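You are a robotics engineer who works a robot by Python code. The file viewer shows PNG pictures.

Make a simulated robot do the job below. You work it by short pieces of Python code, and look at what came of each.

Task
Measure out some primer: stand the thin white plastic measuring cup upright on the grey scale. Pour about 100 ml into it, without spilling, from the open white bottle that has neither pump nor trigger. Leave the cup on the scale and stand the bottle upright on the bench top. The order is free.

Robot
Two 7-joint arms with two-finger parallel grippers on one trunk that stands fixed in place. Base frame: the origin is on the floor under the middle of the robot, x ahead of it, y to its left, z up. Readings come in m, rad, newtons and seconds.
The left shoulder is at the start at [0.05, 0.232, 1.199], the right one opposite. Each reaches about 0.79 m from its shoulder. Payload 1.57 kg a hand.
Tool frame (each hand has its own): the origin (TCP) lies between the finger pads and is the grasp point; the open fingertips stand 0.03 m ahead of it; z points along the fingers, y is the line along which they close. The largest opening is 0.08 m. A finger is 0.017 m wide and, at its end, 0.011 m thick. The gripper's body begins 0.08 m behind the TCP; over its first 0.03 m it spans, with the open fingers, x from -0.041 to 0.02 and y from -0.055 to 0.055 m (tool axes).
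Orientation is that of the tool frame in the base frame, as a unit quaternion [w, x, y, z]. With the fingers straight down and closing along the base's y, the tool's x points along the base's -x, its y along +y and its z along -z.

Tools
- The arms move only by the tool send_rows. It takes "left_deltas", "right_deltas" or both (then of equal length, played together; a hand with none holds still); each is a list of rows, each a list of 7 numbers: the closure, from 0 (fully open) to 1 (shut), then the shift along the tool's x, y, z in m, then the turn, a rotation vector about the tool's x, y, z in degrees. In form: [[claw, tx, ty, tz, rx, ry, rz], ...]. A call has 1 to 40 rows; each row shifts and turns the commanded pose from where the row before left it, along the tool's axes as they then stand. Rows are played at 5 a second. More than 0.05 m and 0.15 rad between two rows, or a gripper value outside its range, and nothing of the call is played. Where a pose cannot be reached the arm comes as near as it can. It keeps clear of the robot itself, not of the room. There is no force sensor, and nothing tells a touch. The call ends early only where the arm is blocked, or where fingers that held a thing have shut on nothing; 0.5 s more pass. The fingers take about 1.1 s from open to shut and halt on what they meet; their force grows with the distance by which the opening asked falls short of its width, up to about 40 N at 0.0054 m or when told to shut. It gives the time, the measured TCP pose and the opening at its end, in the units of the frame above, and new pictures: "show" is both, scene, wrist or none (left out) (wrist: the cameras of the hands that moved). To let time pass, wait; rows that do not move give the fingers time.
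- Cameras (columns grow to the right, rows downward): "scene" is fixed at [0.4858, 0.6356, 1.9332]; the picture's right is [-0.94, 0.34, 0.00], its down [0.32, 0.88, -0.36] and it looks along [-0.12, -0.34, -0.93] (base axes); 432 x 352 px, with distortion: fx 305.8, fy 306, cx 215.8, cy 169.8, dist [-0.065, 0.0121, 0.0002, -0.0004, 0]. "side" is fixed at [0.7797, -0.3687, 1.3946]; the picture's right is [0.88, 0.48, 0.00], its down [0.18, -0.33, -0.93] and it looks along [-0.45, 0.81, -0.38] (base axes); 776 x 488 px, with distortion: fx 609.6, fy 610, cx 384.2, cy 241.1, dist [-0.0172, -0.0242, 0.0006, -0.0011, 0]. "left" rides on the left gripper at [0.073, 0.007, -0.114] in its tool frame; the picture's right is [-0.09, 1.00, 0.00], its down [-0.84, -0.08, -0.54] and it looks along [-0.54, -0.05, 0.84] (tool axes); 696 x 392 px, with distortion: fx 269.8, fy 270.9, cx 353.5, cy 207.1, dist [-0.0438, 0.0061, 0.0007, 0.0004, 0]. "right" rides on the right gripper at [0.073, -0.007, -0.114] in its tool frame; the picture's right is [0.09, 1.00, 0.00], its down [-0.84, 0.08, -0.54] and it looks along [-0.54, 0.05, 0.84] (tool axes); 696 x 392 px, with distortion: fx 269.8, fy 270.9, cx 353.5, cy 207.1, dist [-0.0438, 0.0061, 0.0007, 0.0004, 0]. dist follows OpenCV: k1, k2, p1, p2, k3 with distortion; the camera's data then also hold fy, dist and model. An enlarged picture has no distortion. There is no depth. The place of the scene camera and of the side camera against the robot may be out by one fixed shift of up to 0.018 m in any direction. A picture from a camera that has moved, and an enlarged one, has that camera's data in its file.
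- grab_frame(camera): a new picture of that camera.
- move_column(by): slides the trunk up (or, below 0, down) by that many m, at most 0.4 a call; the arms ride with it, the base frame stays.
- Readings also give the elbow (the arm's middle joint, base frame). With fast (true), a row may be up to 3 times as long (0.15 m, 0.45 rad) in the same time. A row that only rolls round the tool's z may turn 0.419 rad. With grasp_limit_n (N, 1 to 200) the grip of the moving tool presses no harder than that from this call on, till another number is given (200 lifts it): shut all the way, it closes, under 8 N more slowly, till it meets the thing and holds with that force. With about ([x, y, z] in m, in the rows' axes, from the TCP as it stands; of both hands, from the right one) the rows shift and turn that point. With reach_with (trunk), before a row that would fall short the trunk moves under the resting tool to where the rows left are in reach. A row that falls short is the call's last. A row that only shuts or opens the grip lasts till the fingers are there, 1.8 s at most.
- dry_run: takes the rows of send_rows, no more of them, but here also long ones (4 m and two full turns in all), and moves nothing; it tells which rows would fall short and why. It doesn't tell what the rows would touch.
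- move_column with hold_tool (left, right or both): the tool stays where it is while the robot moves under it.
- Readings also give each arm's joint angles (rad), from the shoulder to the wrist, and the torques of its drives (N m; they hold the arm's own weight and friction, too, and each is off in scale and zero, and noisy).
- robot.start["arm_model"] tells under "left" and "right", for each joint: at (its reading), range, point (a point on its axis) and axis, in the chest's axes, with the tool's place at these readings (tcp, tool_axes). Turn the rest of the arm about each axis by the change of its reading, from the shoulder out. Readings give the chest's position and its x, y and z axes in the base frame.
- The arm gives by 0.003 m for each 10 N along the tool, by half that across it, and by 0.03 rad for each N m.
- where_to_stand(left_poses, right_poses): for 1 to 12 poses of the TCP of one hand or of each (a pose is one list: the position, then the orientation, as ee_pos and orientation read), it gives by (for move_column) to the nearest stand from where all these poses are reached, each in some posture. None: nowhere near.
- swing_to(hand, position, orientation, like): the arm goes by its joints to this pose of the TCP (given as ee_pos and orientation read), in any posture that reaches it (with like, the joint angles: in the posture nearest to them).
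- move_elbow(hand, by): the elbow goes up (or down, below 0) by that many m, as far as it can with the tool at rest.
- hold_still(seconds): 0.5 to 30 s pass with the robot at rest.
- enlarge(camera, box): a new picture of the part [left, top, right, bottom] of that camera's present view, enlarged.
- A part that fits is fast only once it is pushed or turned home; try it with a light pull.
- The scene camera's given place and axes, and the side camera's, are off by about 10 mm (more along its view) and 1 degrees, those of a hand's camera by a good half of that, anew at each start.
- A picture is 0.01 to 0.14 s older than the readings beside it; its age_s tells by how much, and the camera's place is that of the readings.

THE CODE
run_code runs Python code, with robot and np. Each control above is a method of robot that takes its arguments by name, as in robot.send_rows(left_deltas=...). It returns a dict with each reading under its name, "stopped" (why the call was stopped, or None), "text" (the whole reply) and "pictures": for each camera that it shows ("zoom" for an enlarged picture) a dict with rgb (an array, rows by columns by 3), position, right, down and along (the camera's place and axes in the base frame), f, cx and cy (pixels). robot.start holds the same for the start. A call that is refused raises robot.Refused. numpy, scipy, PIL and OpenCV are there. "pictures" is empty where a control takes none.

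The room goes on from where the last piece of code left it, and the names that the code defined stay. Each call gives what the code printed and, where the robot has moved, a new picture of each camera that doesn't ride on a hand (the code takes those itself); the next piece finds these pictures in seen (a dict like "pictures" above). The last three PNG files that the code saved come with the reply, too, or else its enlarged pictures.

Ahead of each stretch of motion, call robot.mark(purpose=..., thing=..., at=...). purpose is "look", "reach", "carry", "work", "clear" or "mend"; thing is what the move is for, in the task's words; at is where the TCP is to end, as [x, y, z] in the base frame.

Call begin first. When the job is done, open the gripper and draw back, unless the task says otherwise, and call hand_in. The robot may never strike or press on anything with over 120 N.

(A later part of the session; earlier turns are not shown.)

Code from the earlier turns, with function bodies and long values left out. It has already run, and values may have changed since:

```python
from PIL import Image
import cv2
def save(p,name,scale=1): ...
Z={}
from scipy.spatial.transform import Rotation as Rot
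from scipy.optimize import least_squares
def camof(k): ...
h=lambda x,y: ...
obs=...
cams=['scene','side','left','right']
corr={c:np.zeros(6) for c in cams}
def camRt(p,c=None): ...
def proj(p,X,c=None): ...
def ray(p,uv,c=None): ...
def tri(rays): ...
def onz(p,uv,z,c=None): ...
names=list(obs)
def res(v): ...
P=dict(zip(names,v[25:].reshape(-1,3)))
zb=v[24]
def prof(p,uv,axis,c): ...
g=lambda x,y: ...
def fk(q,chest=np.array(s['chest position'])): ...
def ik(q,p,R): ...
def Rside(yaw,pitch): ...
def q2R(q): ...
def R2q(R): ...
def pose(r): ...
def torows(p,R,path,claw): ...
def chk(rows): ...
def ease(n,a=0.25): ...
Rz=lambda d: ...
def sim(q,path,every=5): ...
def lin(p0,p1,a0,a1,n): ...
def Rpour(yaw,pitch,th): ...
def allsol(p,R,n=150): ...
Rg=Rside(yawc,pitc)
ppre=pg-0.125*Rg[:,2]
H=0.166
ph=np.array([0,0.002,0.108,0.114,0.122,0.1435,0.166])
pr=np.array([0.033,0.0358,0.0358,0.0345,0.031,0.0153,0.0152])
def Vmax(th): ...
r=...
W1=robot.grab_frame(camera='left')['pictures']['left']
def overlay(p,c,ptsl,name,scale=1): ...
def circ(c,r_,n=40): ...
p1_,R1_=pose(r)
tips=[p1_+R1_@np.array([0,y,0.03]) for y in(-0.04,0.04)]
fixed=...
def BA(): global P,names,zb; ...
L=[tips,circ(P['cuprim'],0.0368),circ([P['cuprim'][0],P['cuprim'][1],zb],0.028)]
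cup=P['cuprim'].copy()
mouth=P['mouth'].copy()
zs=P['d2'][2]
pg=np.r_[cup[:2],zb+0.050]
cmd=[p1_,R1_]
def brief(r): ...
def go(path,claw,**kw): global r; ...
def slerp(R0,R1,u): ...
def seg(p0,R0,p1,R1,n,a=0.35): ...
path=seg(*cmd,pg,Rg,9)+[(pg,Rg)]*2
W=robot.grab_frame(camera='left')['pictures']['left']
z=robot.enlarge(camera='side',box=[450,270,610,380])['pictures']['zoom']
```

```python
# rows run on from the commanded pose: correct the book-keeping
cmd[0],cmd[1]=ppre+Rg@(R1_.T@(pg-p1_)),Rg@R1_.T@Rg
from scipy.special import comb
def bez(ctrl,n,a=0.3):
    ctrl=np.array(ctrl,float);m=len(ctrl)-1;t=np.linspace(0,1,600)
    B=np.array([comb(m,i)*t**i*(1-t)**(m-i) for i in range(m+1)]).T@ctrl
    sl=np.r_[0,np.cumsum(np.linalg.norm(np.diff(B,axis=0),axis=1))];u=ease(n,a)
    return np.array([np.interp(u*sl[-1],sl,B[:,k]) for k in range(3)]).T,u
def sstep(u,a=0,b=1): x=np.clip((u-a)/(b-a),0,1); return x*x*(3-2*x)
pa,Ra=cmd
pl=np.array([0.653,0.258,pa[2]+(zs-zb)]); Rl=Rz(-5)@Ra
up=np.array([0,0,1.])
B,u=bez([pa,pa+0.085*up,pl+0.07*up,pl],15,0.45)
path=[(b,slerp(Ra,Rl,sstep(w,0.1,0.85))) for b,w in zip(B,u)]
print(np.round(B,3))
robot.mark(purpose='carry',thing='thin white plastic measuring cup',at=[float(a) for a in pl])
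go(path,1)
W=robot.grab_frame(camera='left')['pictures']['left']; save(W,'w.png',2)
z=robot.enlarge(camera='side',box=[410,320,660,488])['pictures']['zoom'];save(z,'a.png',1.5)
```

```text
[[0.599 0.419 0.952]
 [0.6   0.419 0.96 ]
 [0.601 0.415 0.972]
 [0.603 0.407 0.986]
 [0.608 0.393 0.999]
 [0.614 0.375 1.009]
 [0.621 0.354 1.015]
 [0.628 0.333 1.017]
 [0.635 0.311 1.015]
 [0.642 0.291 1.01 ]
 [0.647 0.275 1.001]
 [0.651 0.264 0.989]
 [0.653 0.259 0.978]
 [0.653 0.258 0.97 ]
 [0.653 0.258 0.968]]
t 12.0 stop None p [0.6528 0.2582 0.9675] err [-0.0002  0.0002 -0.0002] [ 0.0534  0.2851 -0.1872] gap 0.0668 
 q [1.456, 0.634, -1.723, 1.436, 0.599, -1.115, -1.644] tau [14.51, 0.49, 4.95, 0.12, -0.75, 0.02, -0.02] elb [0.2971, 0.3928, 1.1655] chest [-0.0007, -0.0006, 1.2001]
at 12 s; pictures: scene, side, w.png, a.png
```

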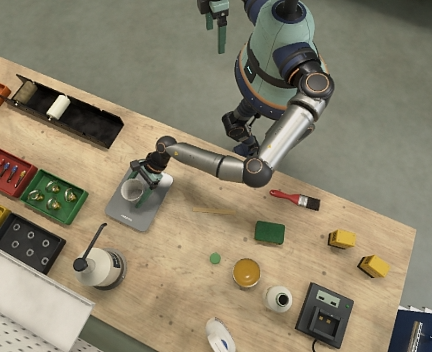

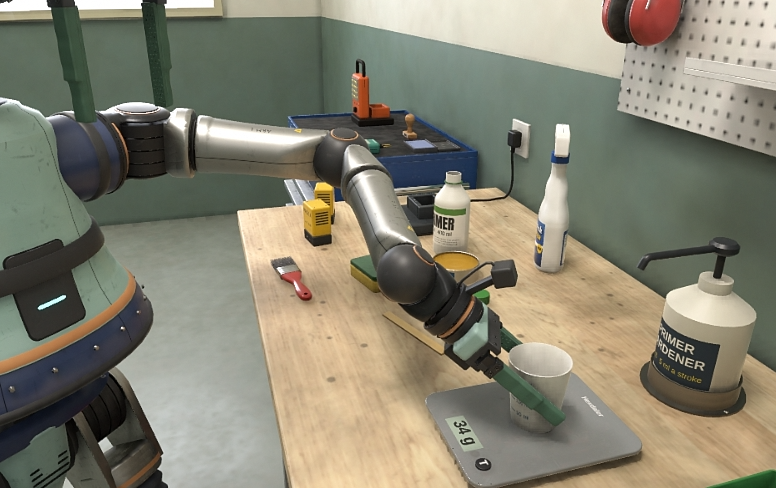

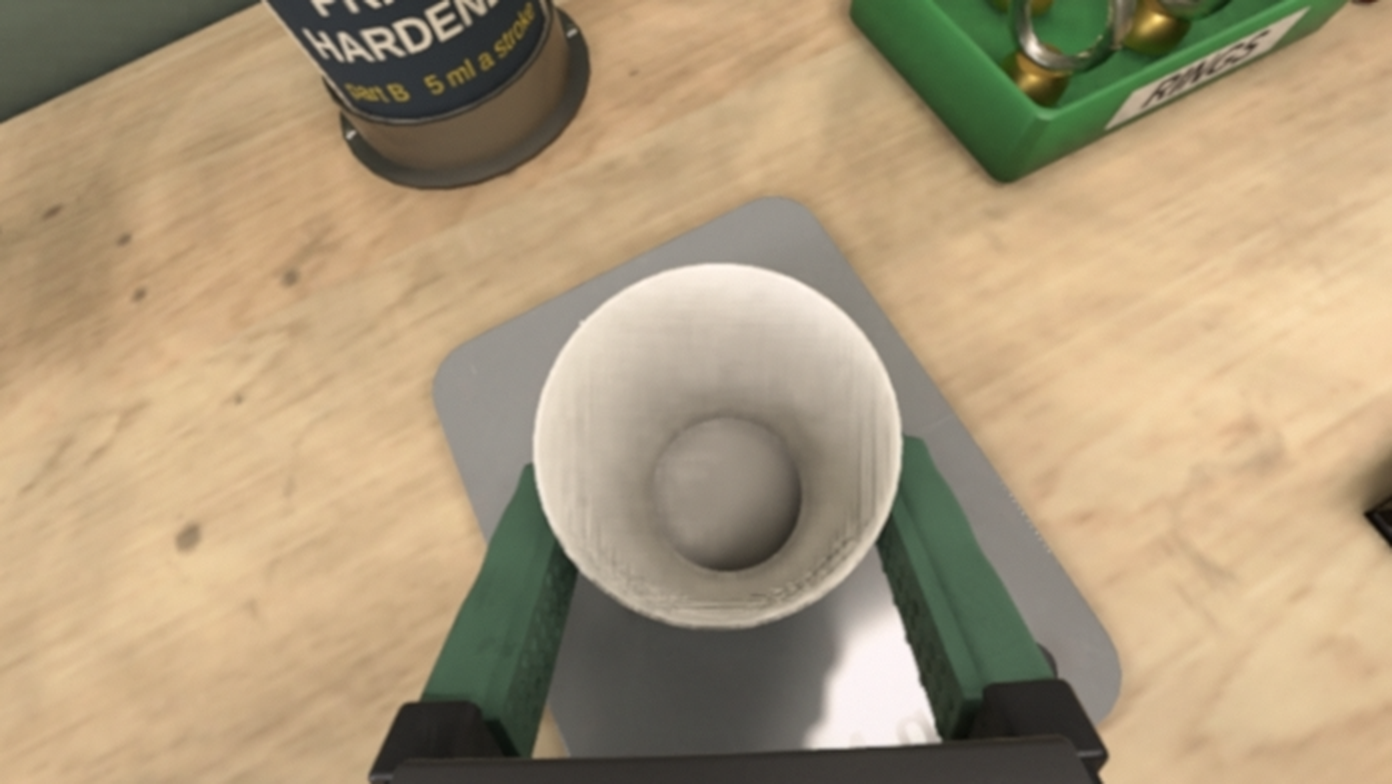

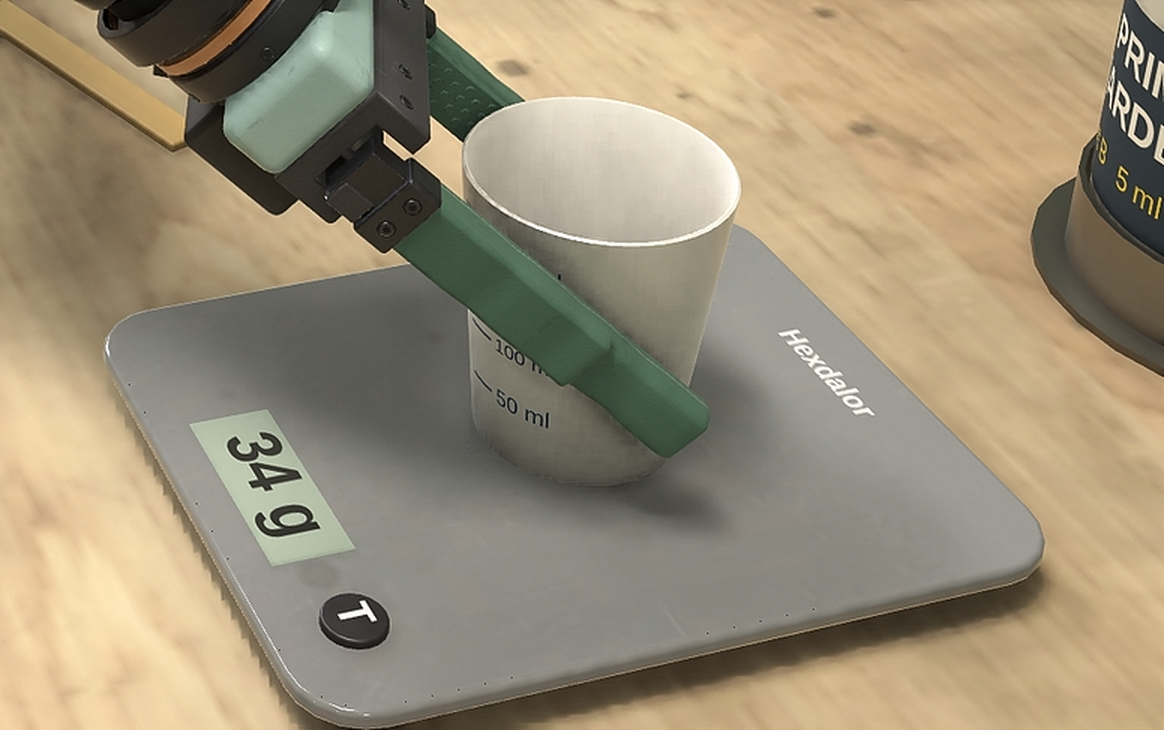

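```python
pa,Ra=cmd
pback=pa-0.095*Ra[:,2]
Rb=Rside(62,15); pb=np.r_[mouth[:2],zb+0.063]; pbpre=pb-0.105*Rb[:,2]
pathA=[(pa,Ra)]+seg(pa,Ra,pback,Ra,6)
B,u=bez([pback,pback-0.12*Ra[:,2],pbpre-0.17*Rb[:,2]+0.01*up,pbpre],18,0.3)
pathB=[(b,slerp(Ra,Rb,sstep(w,0.0,0.95))) for b,w in zip(B,u)]
rows=torows(pa,Ra,pathA+pathB,0);print(chk(rows));d=robot.dry_run(left_deltas=rows)['text'];print(d)
assert d.startswith('every')
robot.mark(purpose='clear',thing='thin white plastic measuring cup',at=[float(a) for a in pback])
go(pathA,0)
robot.mark(purpose='reach',thing='open white bottle',at=[float(a) for a in pb])
go(pathB,0)
W2=robot.grab_frame(camera='left')['pictures']['left']; save(W2,'w.png',2)
Z['scup']=robot.enlarge(camera='side',box=[410,320,660,488])['pictures']['zoom'];save(Z['scup'],'a.png',1.5)
Z['scc2']=robot.enlarge(camera='scene',box=[100,165,170,222])['pictures']['zoom'];save(Z['scc2'],'b.png',2)
```

```text
(25, np.float64(0.040022460281681056), np.float64(0.09467070776495881))
left hand would fall short: row 15, 16, 17, 18 (row 15: joint 4 at its end (1 is at the shoulder); short by 0.029 m and 0.07 rad; another posture of the arm reaches the last pose; with reach_with the robot looks for a place from which the rows are in reach)
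Traceback (most recent call last):
  File "code17", line 9, in <module>
    assert d.startswith('every')
           ~~~~~~~~~~~~^^^^^^^^^
AssertionError
at 12 s; pictures: scene, side
```

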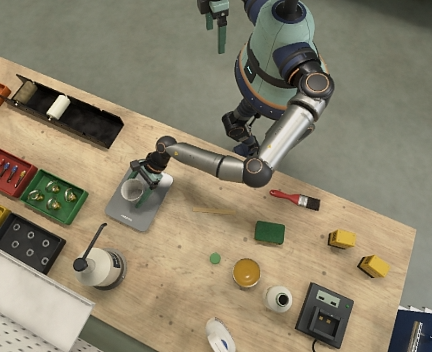

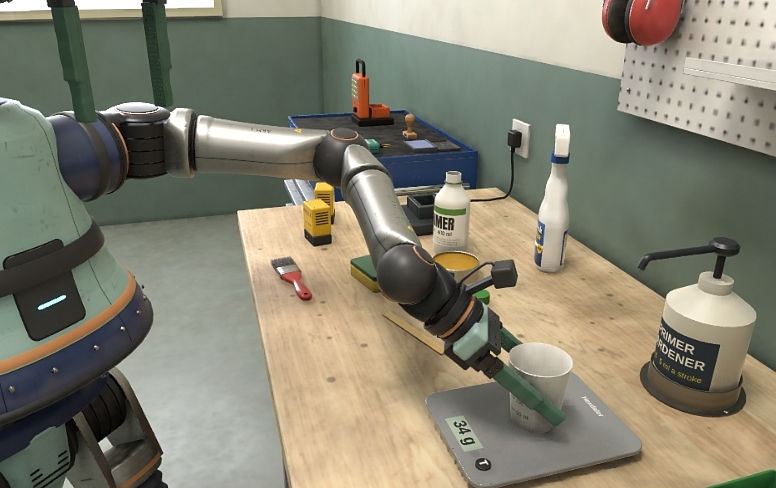

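```python
B,u=bez([pback,(pback+pbpre)/2+0.015*up,pbpre],16,0.3)
pathB=[(b,slerp(Ra,Rb,w)) for b,w in zip(B,u)]
rows=torows(pa,Ra,pathA+pathB,0);print(chk(rows));d=robot.dry_run(left_deltas=rows)['text'];print(d)
assert d.startswith('every')
robot.mark(purpose='clear',thing='thin white plastic measuring cup',at=[float(a) for a in pback])
go(pathA,0)
robot.mark(purpose='reach',thing='open white bottle',at=[float(a) for a in pb])
go(pathB,0)
W2=robot.grab_frame(camera='left')['pictures']['left']; save(W2,'w.png',2)
Z['s_cup']=robot.enlarge(camera='side',box=[410,320,660,488])['pictures']['zoom'];save(Z['s_cup'],'a.png',1.5)
Z['scc2']=robot.enlarge(camera='scene',box=[100,165,170,222])['pictures']['zoom'];save(Z['scc2'],'b.png',2)
```

```text
(23, np.float64(0.0394637685558799), np.float64(0.06756730663446801))
every row is in reach
t 14.1 stop None p [0.5831 0.2341 1.0309] err [-0.0016  0.001   0.0021] [0.0883 0.0677 0.1   ] gap 0.0797 
 q [1.562, 0.744, -1.674, 1.812, 0.66, -1.393, -1.588] tau [13.44, -0.66, 5.49, -0.35, -0.63, 0.01, -0.1] elb [0.2788, 0.4175, 1.1955] chest [-0.0007, -0.0006, 1.2001]
t 17.6 stop None p [0.2962 0.6327 0.9897] err [ 0.0015  0.0008 -0.    ] [-0.306   0.0209  0.0358] gap 0.0797 
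 q [1.353, 1.894, -2.032, 2.155, -0.202, -1.311, -1.021] tau [1.07, 1.86, 4.34, 0.58, -0.7, -0.35, -0.11] elb [-0.027, 0.5175, 1.2067] chest [-0.0008, -0.0006, 1.2003]
at 18 s; pictures: scene, side, w.png, a.png, b.png
```

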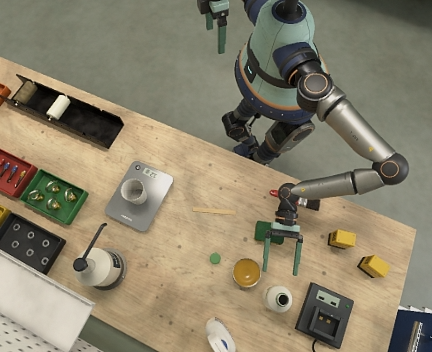

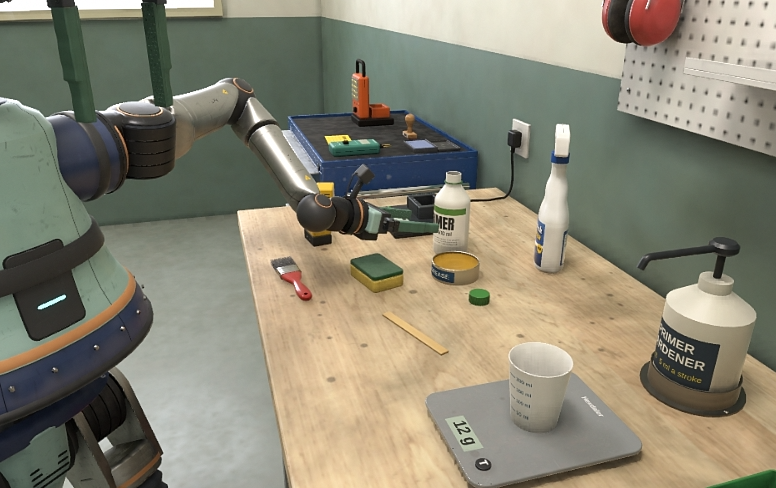

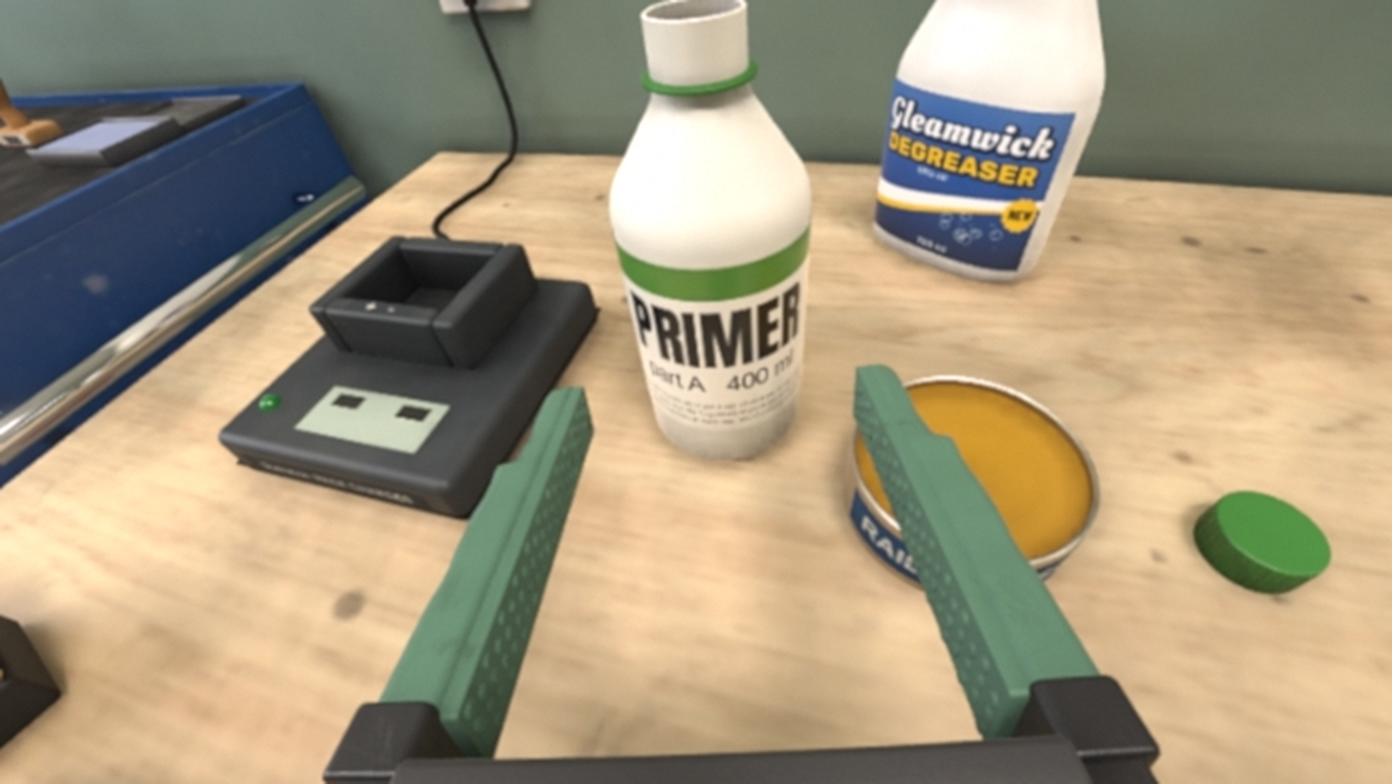

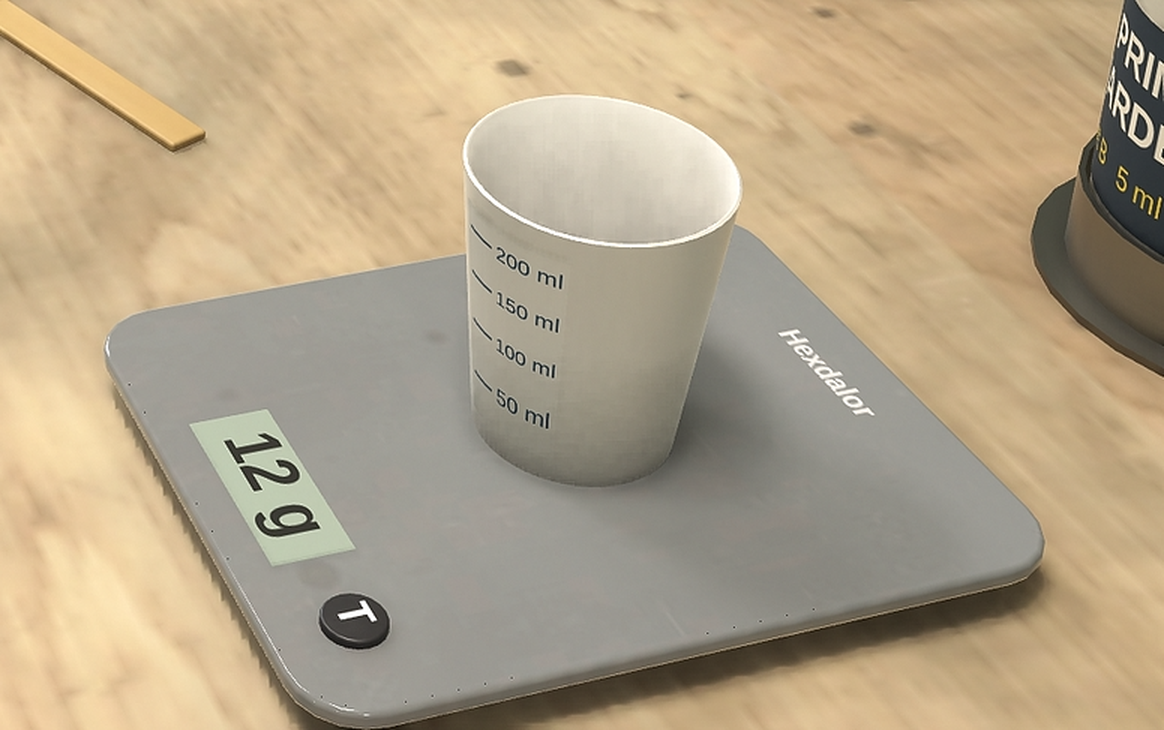

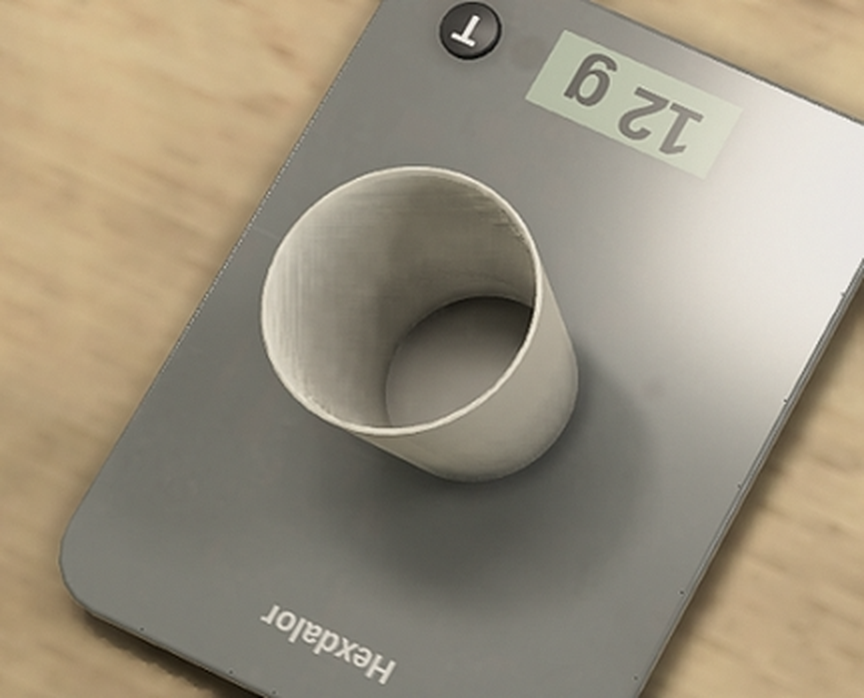

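```python
Z['lw2']=W2
for n,uv in {'mouth':(694,7),'cap':(1272,533)}.items():
    print(n,proj(W2,P[n],corr['left'])-h(*uv))
p2_,R2_=pose(r)
# bottle's lateral place from both silhouette edges
for a,b in [((610,205),(812,190)),((624,290),(807,275)),((652,410),(798,400)),((641,17),(747,5))]:
    o=[]
    for uv in (a,b):
        t,d=ray(W2,h(*uv),corr['left']); s_=np.dot(mouth[:2]-t[:2],d[:2])/np.dot(d[:2],d[:2]); q_=t+s_*d
        o.append((np.dot(q_-mouth,Rb[:,1]),q_[2]-zb))
    print(np.array(o).ravel(),'centre',(o[0][0]+o[1][0])/2,'width',o[1][0]-o[0][0])
cup2=tri([ray(Z['s_cup'],g(602,171),corr['side']),ray(Z['scc2'],h(402,301),corr['scene'])]);print('cup now',cup2)
zl=robot.enlarge(camera='left',box=[315,175,410,230])['pictures']['zoom'];save(zl,'a.png',1.5)
overlay(W2,corr['left'],[circ([mouth[0],mouth[1],zb+a],b) for a,b in[(0,0.0355),(0.11,0.0358),(0.1678,0.0152)]],'b.png',2)
```

```text
mouth [-3.6378  6.2527]
cap [-4.4358  1.3293]
[-0.0326  0.117   0.038   0.1159] centre 0.002675609183006609 width 0.07065027825086034
[-0.0344  0.082   0.038   0.0815] centre 0.0017590433836094273 width 0.07241556441470406
[-0.0344  0.0118  0.0373  0.0104] centre 0.001438275241632904 width 0.0717094851793291
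[-0.013   0.1699  0.0175  0.17  ] centre 0.002252959411095928 width 0.030574972239041272
cup now [0.6528 0.2573 1.0004]
at 18 s; pictures: a.png, b.png
```

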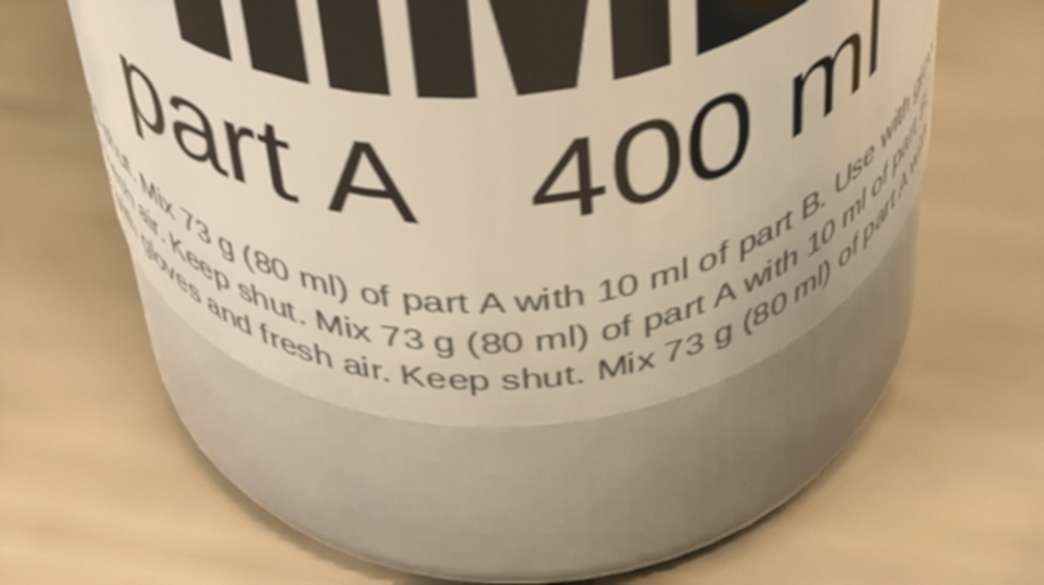

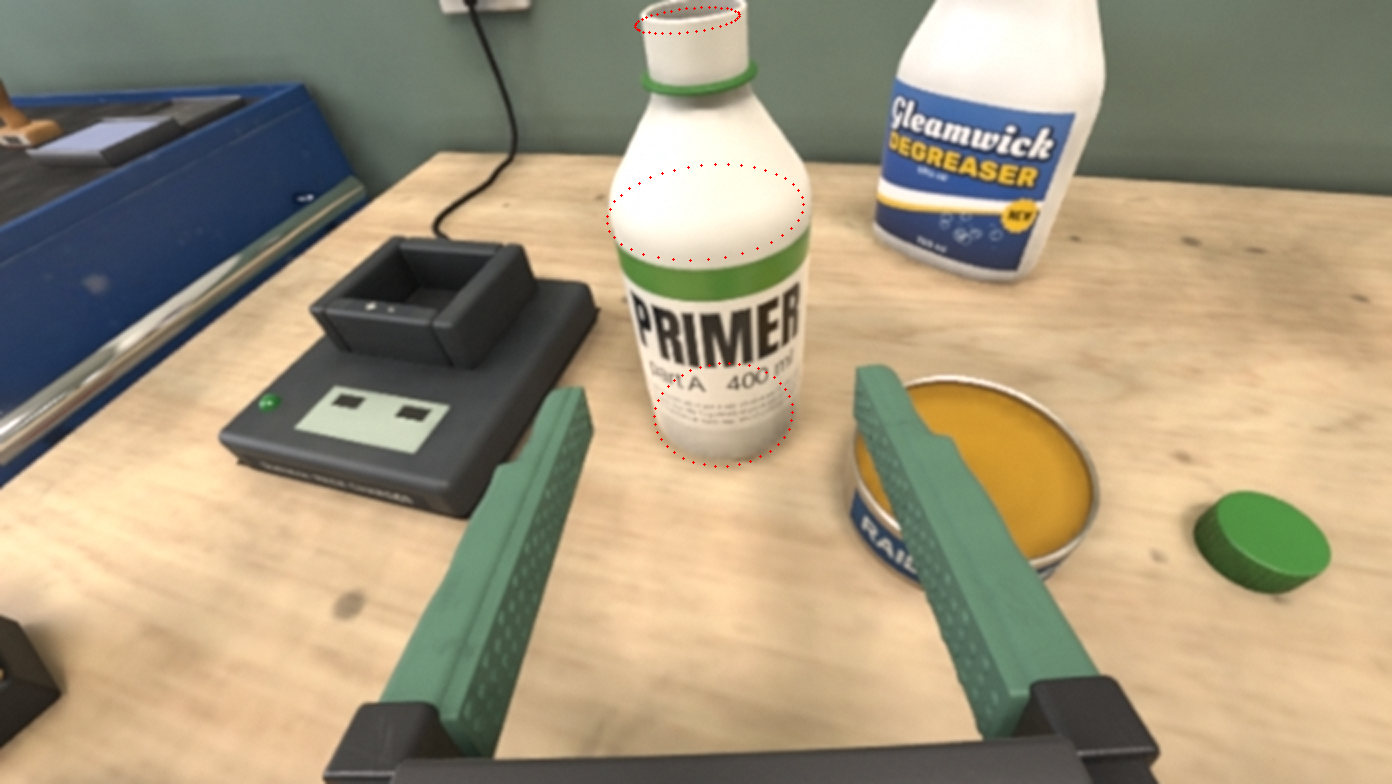

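```python
pb=np.r_[mouth[:2],zb+0.063]+0.0014*Rb[:,1]+0.002*np.r_[Rb[:2,2],0]
robot.mark(purpose='reach',thing='open white bottle',at=[float(a) for a in pb])
path=seg(*cmd,pb,Rb,9)+[(pb,Rb)]*2
go(path,[0]*10+[1],grasp_limit_n=20)
rgrasp=r
W3=robot.grab_frame(camera='left')['pictures']['left']; save(W3,'w.png',2)
Z['sb2']=robot.enlarge(camera='side',box=[370,160,530,270])['pictures']['zoom'];save(Z['sb2'],'a.png',1.5)
Z['scb2']=robot.enlarge(camera='scene',box=[245,270,315,327])['pictures']['zoom'];save(Z['scb2'],'b.png',2)
```

```text
t 20.6 stop None p [0.3448 0.7236 0.9626] err [0.0003 0.0011 0.    ] [0.2129 0.0533 0.0376] gap 0.0711 
 q [1.332, 1.703, -2.009, 1.7, -0.148, -1.04, -0.939] tau [3.38, 2.01, 4.62, -1.11, -0.57, -0.36, -0.06] elb [0.0281, 0.5285, 1.1959] chest [-0.0007, -0.0006, 1.2003]
at 21 s; pictures: scene, side, w.png, a.png, b.png
```

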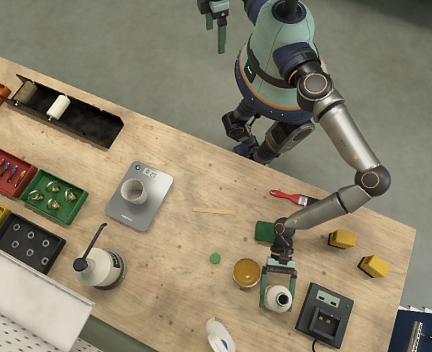

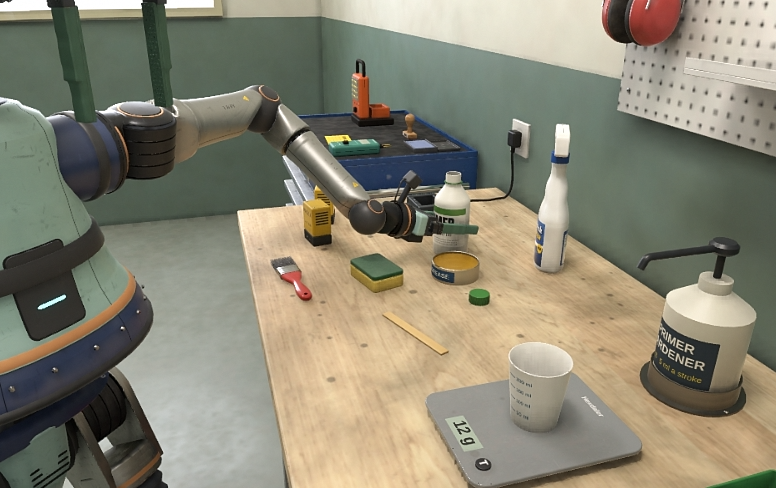

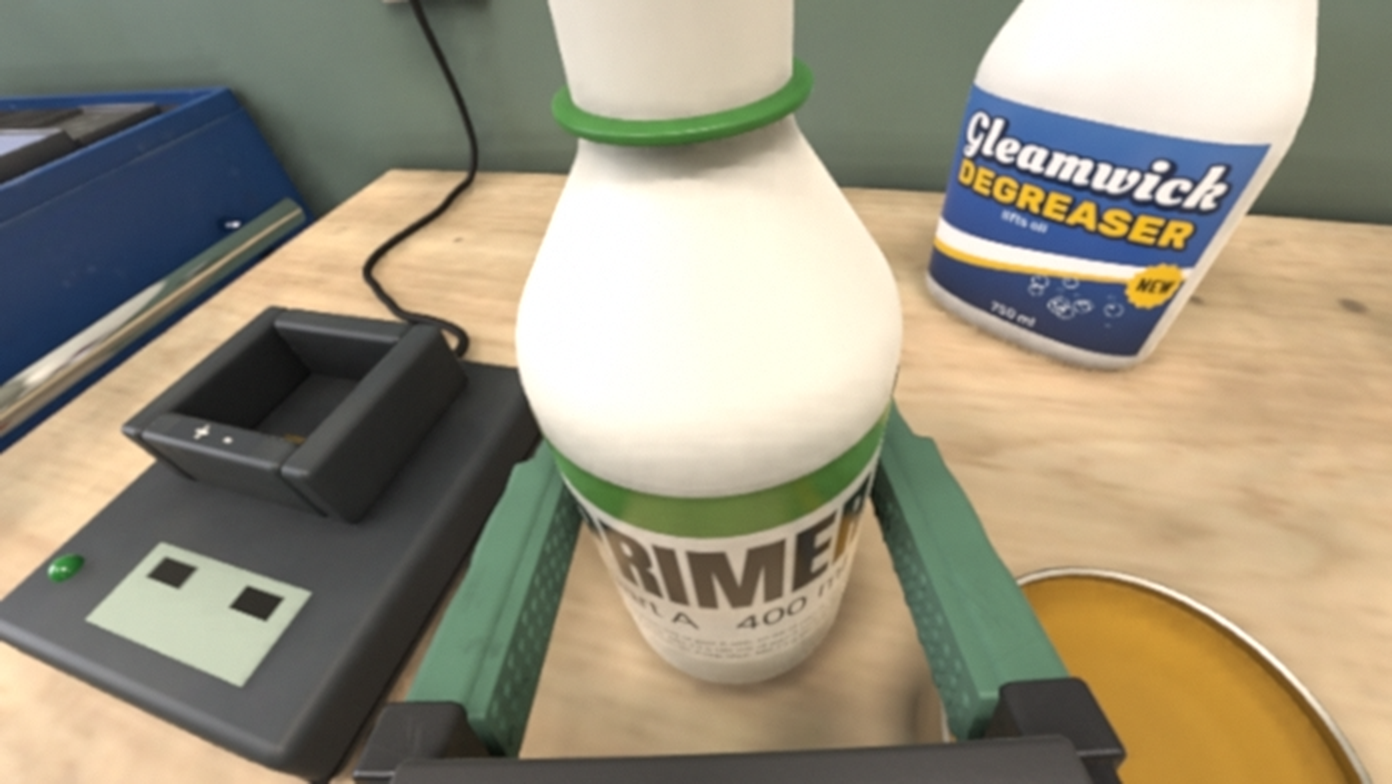

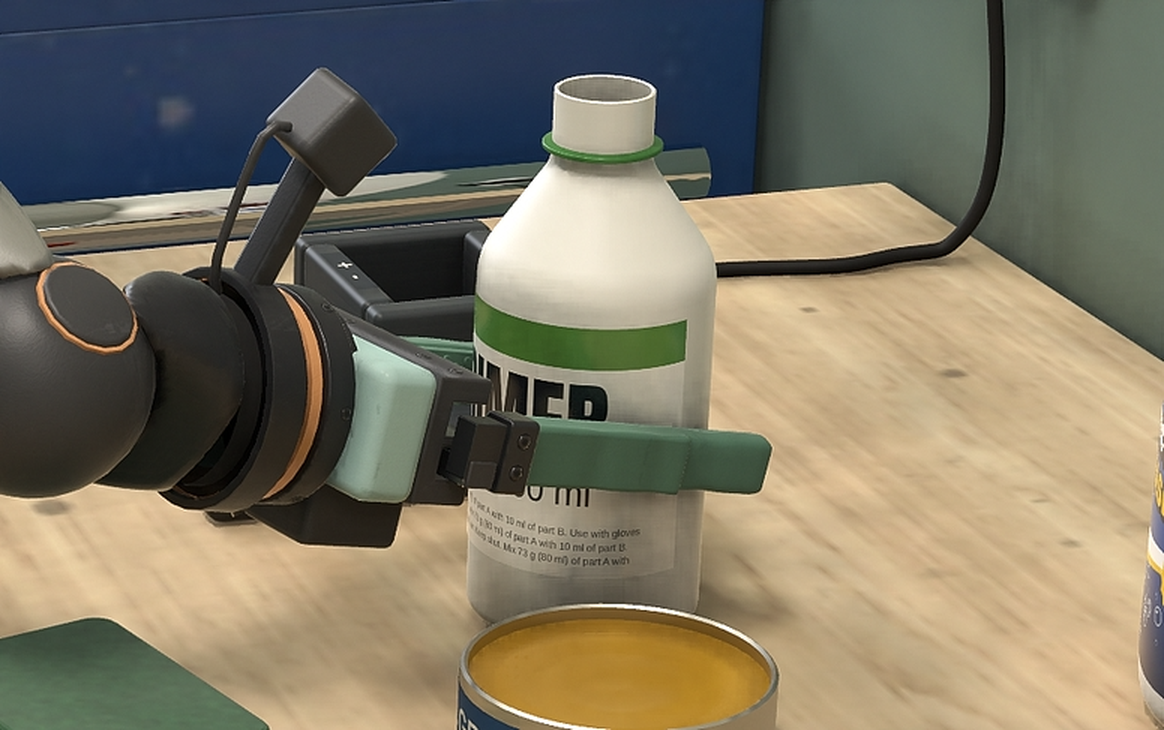

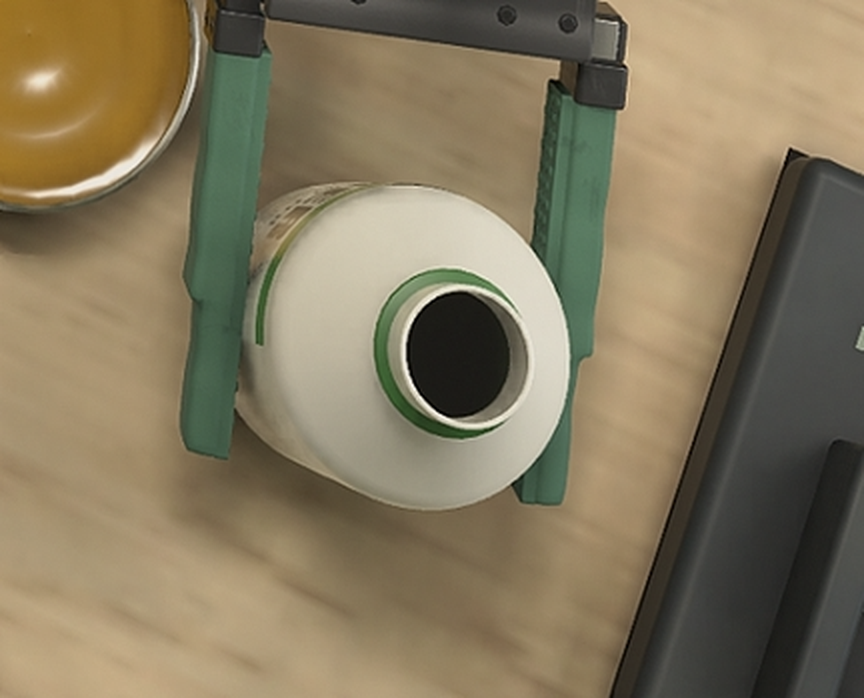

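```python
from PIL import ImageFont, ImageDraw
font=None
for fn in ['LiberationSans-Bold.ttf','Arimo-Bold.ttf','Arial Bold.ttf','FreeSansBold.ttf','DejaVuSans-Bold.ttf']:
    try: font=ImageFont.truetype(fn,100); print(fn); sw=0; break
    except Exception as e: pass
if font is None: font=ImageFont.load_default(100); sw=2; print('default font')
def norm(m):
    ys,xs=np.nonzero(m); c=m[ys.min():ys.max()+1,xs.min():xs.max()+1].astype(np.float32)
    a=cv2.GaussianBlur(cv2.resize(c,(24,36),interpolation=cv2.INTER_AREA),(0,0),1.0); a-=a.mean(); return a/np.linalg.norm(a)
TM=[]
for dgt in range(10):
    im=Image.new('L',(140,160),0); ImageDraw.Draw(im).text((20,10),str(dgt),font=font,fill=255,stroke_width=sw); TM.append((dgt,norm(np.array(im)>128)))
dc=[ray(Z['s3'],uv) for uv in [(163,243),(226,344),(168,355),(108,253)]]; dc=np.array([t+0.75*d for t,d in dc])
def rect(p):
    Hm=cv2.getPerspectiveTransform(proj(p,dc).astype(np.float32),np.float32([[0,0],[260,0],[260,100],[0,100]]))
    return cv2.warpPerspective(p['rgb'],Hm,(260,100))
def glyphs(p):
    im=rect(p); gr=cv2.cvtColor(im,cv2.COLOR_RGB2GRAY)[4:-3,5:-5]; m=(gr<0.55*np.percentile(gr,80)).astype(np.uint8)
    n,lab,st,_=cv2.connectedComponentsWithStats(m); ids=sorted([i for i in range(1,n) if st[i,4]>150],key=lambda i:st[i,0])
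    return im,[norm(lab==i) for i in ids[:-1]]
def ocr(p):
    im,G=glyphs(p); out='';cf=1
    for a in G:
        sc,dg=max((float((a*t).sum()),dg) for dg,t in TM); out+=str(dg); cf=min(cf,sc)
    return (int(out) if out else None),round(cf,2),im
ims=[]
for p in (Z['s3'],z,Z['s_cup']):
    o=ocr(p);print(o[:2]);ims.append(o[2])
for p,txt in ((Z['s3'],'0'),(z,'34'),(Z['s_cup'],'12')):
    for a,c in zip(glyphs(p)[1],txt): TM.append((int(c),a))
save(np.hstack(ims),'a.png'); save(np.uint8(np.clip(np.hstack([t for _,t in TM])*2500+128,0,255)),'b.png',2)

pG,RG=pose(rgrasp)
m2=tri([ray(Z['sb2'],g(605,89),corr['side']),ray(Z['scb2'],h(467,357),corr['scene'])]); print('mouth',m2,'rel',Rside(62,0).T@(m2-pG))
m2=m2+0.001*Rb[:,1]+np.array([0,0,0.001])
lip_t=RG.T@(m2+0.015*Rb[:,1]-pG); axis_t=RG.T@up; mouth_t=RG.T@(m2-pG); print(lip_t,axis_t)
hh=np.linspace(0,H,400); rr=np.interp(hh,ph,pr); rr[np.abs(hh-0.1487)<0.002]=0.018
def clear(th,du,dz):
    t=np.radians(th); uu=du+(rr-0.015)*np.cos(t)+(hh-H)*np.sin(t); ww=dz-(rr-0.015)*np.sin(t)+(hh-H)*np.cos(t)
    return np.hypot(uu+0.0374,ww).min()
for th in range(40,100,5):
    dz=0.12
    while clear(th,-0.010,dz)>0.010: dz-=0.0005
    print(th,round(dz,4),end='; ')
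```

```text
default font
(0, 0.97)
(34, 0.85)
(22, 0.31)
mouth [0.3423 0.7208 1.0669] rel [ 0.1043 -0.0008 -0.0037]
[ 0.1008  0.015  -0.0308] [ 0.9662 -0.0016 -0.2579]
40 0.0805; 45 0.0705; 50 0.063; 55 0.056; 60 0.049; 65 0.0415; 70 0.035; 75 0.029; 80 0.024; 85 0.0195; 90 0.016; 95 0.013;
at 21 s; pictures: a.png, b.png
```

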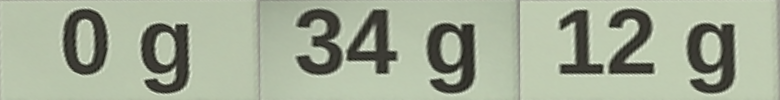

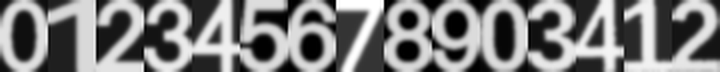

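```python
def ocr(p):
    im=rect(p); gr=cv2.cvtColor(im,cv2.COLOR_RGB2GRAY)[4:-3,5:-5]; m=(cv2.GaussianBlur(gr,(0,0),0.8)<0.55*np.percentile(gr,80)).astype(np.uint8)
    n,lab,st,_=cv2.connectedComponentsWithStats(m); ids=sorted([i for i in range(1,n) if st[i,4]>150],key=lambda i:st[i,0])[:-1]
    ms=[]
    for i in ids:
        x,y,w,h_=st[i,:4]; c=(lab==i)[y:y+h_,x:x+w]
        ms+= [c[:,:w//2],c[:,w//2:]] if w>1.15*h_ else [c]
    out='';cf=1
    for c in ms:
        k,l2,s2,ce=cv2.connectedComponentsWithStats((~np.pad(c,2)).astype(np.uint8),connectivity=4)
        holes=[j for j in range(1,k) if j!=l2[0,0] and s2[j,4]>20]; a=norm(c)
        if len(holes)>=2: cand=[8]
        elif len(holes)==1:
            j=holes[0]; cand=[0] if s2[j,3]>0.55*c.shape[0] else ([6] if ce[j,1]-2>0.55*c.shape[0] else [4,9])
        else: cand=[1,2,3,5,7]
        sc,dg=max((float((a*t).sum()),dg) for ii,(dg,t) in enumerate(TM) if dg in cand and not(ii>9 and dg==3)); out+=str(dg); cf=min(cf,sc)
    return (int(out) if out else None),round(cf,2),im
print([ocr(p)[:2] for p in (Z['s3'],z,Z['s_cup'])])
YP=22; e_=np.array([np.sin(np.radians(YP)),-np.cos(np.radians(YP)),0])
def pourpose(th):
    R=Rpour(YP,15,th); dz=np.interp(th,[55,60,65,70,75,80,85,90,95,105],[0.056,0.049,0.0415,0.035,0.029,0.024,0.020,0.017,0.015,0.014])
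    return cup2-0.010*e_+dz*up-R@lip_t,R
pT,RT=pourpose(62); pa,Ra=cmd
n1=28;B,u=bez([pa,pa+0.14*up,pT+np.array([-0.07,0.13,0.0]),pT],n1,0.4)
N=34;B=np.vstack([B,[pT]*(N-n1)]);u=np.r_[u,[1]*(N-n1)]
ths=np.r_[np.zeros(N-16),62*ease(16,0.4)]
pathC=[(b,Rpour(62+(YP-62)*sstep(w,0.05,1),15,t)) for b,w,t in zip(B,u,ths)]
for b,t in list(zip(B,ths))[::2]: print(np.round(b,3),round(t),'tin gap',round(np.linalg.norm(b[:2]-P['tin'][:2])-0.079,3),'bottom',round(b[2]-0.063-zb,3))
print(chk(torows(pa,Ra,pathC,1)))
print(robot.dry_run(left_deltas=torows(pa,Ra,pathC+[pourpose(t) for t in(70,78,86,94,102)],1))['text'])
q=sim(np.array(r['left_joint angles']),pathC+[pourpose(t) for t in(70,78,86,94,102)])
```

```text
[(0, 0.99), (34, 0.89), (12, 1.0)]
[0.344 0.722 0.964] 0 tin gap 0.032 bottom 0.002
[0.345 0.721 0.978] 0 tin gap 0.031 bottom 0.015
[0.352 0.714 1.002] 0 tin gap 0.021 bottom 0.04
[0.37  0.692 1.025] 0 tin gap -0.006 bottom 0.062
[0.398 0.659 1.037] 0 tin gap -0.043 bottom 0.074
[0.429 0.621 1.04 ] 0 tin gap -0.044 bottom 0.078
[0.46  0.582 1.038] 0 tin gap -0.002 bottom 0.076
[0.49  0.543 1.034] 0 tin gap 0.046 bottom 0.071
[0.52  0.504 1.028] 0 tin gap 0.094 bottom 0.065
[0.549 0.464 1.021] 1 tin gap 0.142 bottom 0.059
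[0.574 0.428 1.016] 6 tin gap 0.186 bottom 0.053
[0.594 0.397 1.012] 15 tin gap 0.222 bottom 0.049
[0.607 0.374 1.01 ] 26 tin gap 0.248 bottom 0.048
[0.614 0.362 1.01 ] 36 tin gap 0.262 bottom 0.048
[0.615 0.361 1.01 ] 47 tin gap 0.264 bottom 0.048
[0.615 0.361 1.01 ] 56 tin gap 0.264 bottom 0.048
[0.615 0.361 1.01 ] 61 tin gap 0.264 bottom 0.048
(34, np.float64(0.02489296619950164), np.float64(0.09529222188817786))
every row is in reach
4 [ 1.38  1.77 -1.91  1.79 -0.07 -1.05 -1.11] 0.0 elb [0.01 0.52 1.2 ] wr [0.26 0.53 1.06]
9 [ 1.43  1.68 -1.81  1.93  0.02 -1.17 -1.29] 0.0 elb [0.04 0.53 1.2 ] wr [0.3  0.47 1.09]
14 [ 1.43  1.48 -1.81  1.96 -0.02 -1.15 -1.3 ] 0.0 elb [0.09 0.52 1.19] wr [0.34 0.41 1.09]
19 [ 1.42  1.23 -1.82  1.87 -0.06 -1.1  -1.34] 0.0 elb [0.16 0.5  1.18] wr [0.38 0.35 1.07]
24 [ 1.46  0.93 -1.89  1.73 -0.   -1.27 -1.69] 0.0 elb [0.24 0.46 1.17] wr [0.43 0.28 1.06]
29 [ 1.51  0.79 -2.01  1.65  0.01 -1.42 -2.03] 0.0 elb [0.27 0.43 1.18] wr [0.44 0.24 1.04]
34 [ 1.54  0.74 -2.11  1.62  0.   -1.49 -2.25] 0.0 elb [0.28 0.42 1.18] wr [0.44 0.24 1.03]
38 [ 1.67  0.67 -2.27  1.62  0.   -1.58 -2.7 ] 0.0 elb [0.29 0.4  1.21] wr [0.45 0.24 1.04]
at 21 s; pictures: scene, side
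```

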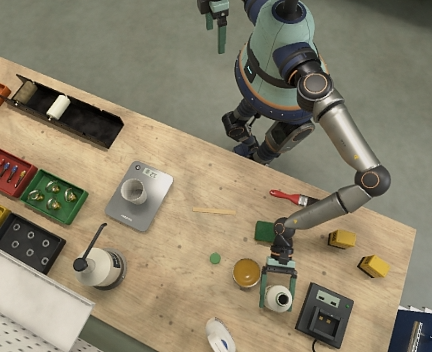

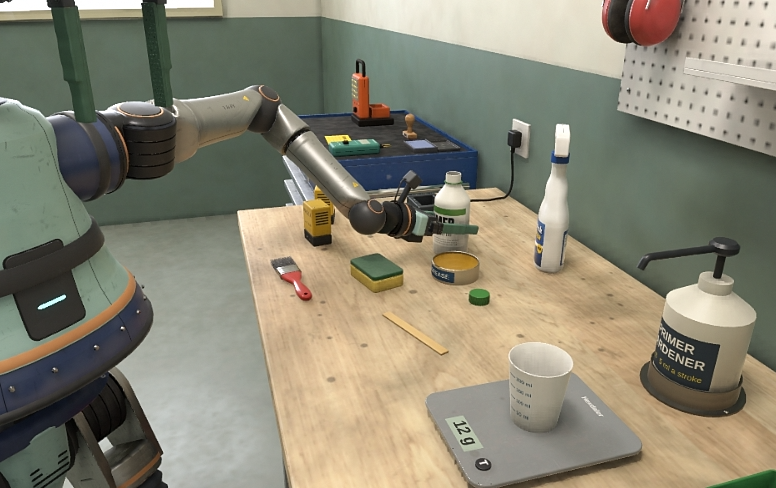

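```python
robot.mark(purpose='carry',thing='open white bottle',at=[float(a) for a in pT])
go(pathC,1)
W4=robot.grab_frame(camera='left')['pictures']['left']; save(W4,'w.png',2)
BOX=[400,270,620,470]
Z['sp']=robot.enlarge(camera='side',box=BOX)['pictures']['zoom'];save(Z['sp'],'a.png',1.5);print(ocr(Z['sp'])[:2])
Z['scp']=robot.enlarge(camera='scene',box=[105,165,195,238])['pictures']['zoom']
p_,R_=pose(r)
overlay(Z['scp'],corr['scene'],[[p_+R_@lip_t,p_+R_@mouth_t],circ(cup2,0.0374)],'b.png',2)
overlay(Z['sp'],corr['side'],[[p_+R_@lip_t,p_+R_@mouth_t],circ(cup2,0.0374)],'a.png',1.5)
```

```text
t 27.8 stop None p [0.6155 0.3612 1.0107] err [0.0006 0.0005 0.0006] [-0.0052  0.0464  0.1208] gap 0.0711 
 q [1.548, 0.747, -2.093, 1.628, 0.024, -1.461, -2.142] tau [15.09, -0.54, 5.15, -1.11, -1.19, -0.66, -0.08] elb [0.2769, 0.4216, 1.1837] chest [0.0013, 0.0011, 1.1988]
(12, 1.0)
at 28 s; pictures: scene, side, w.png, b.png, a.png
```

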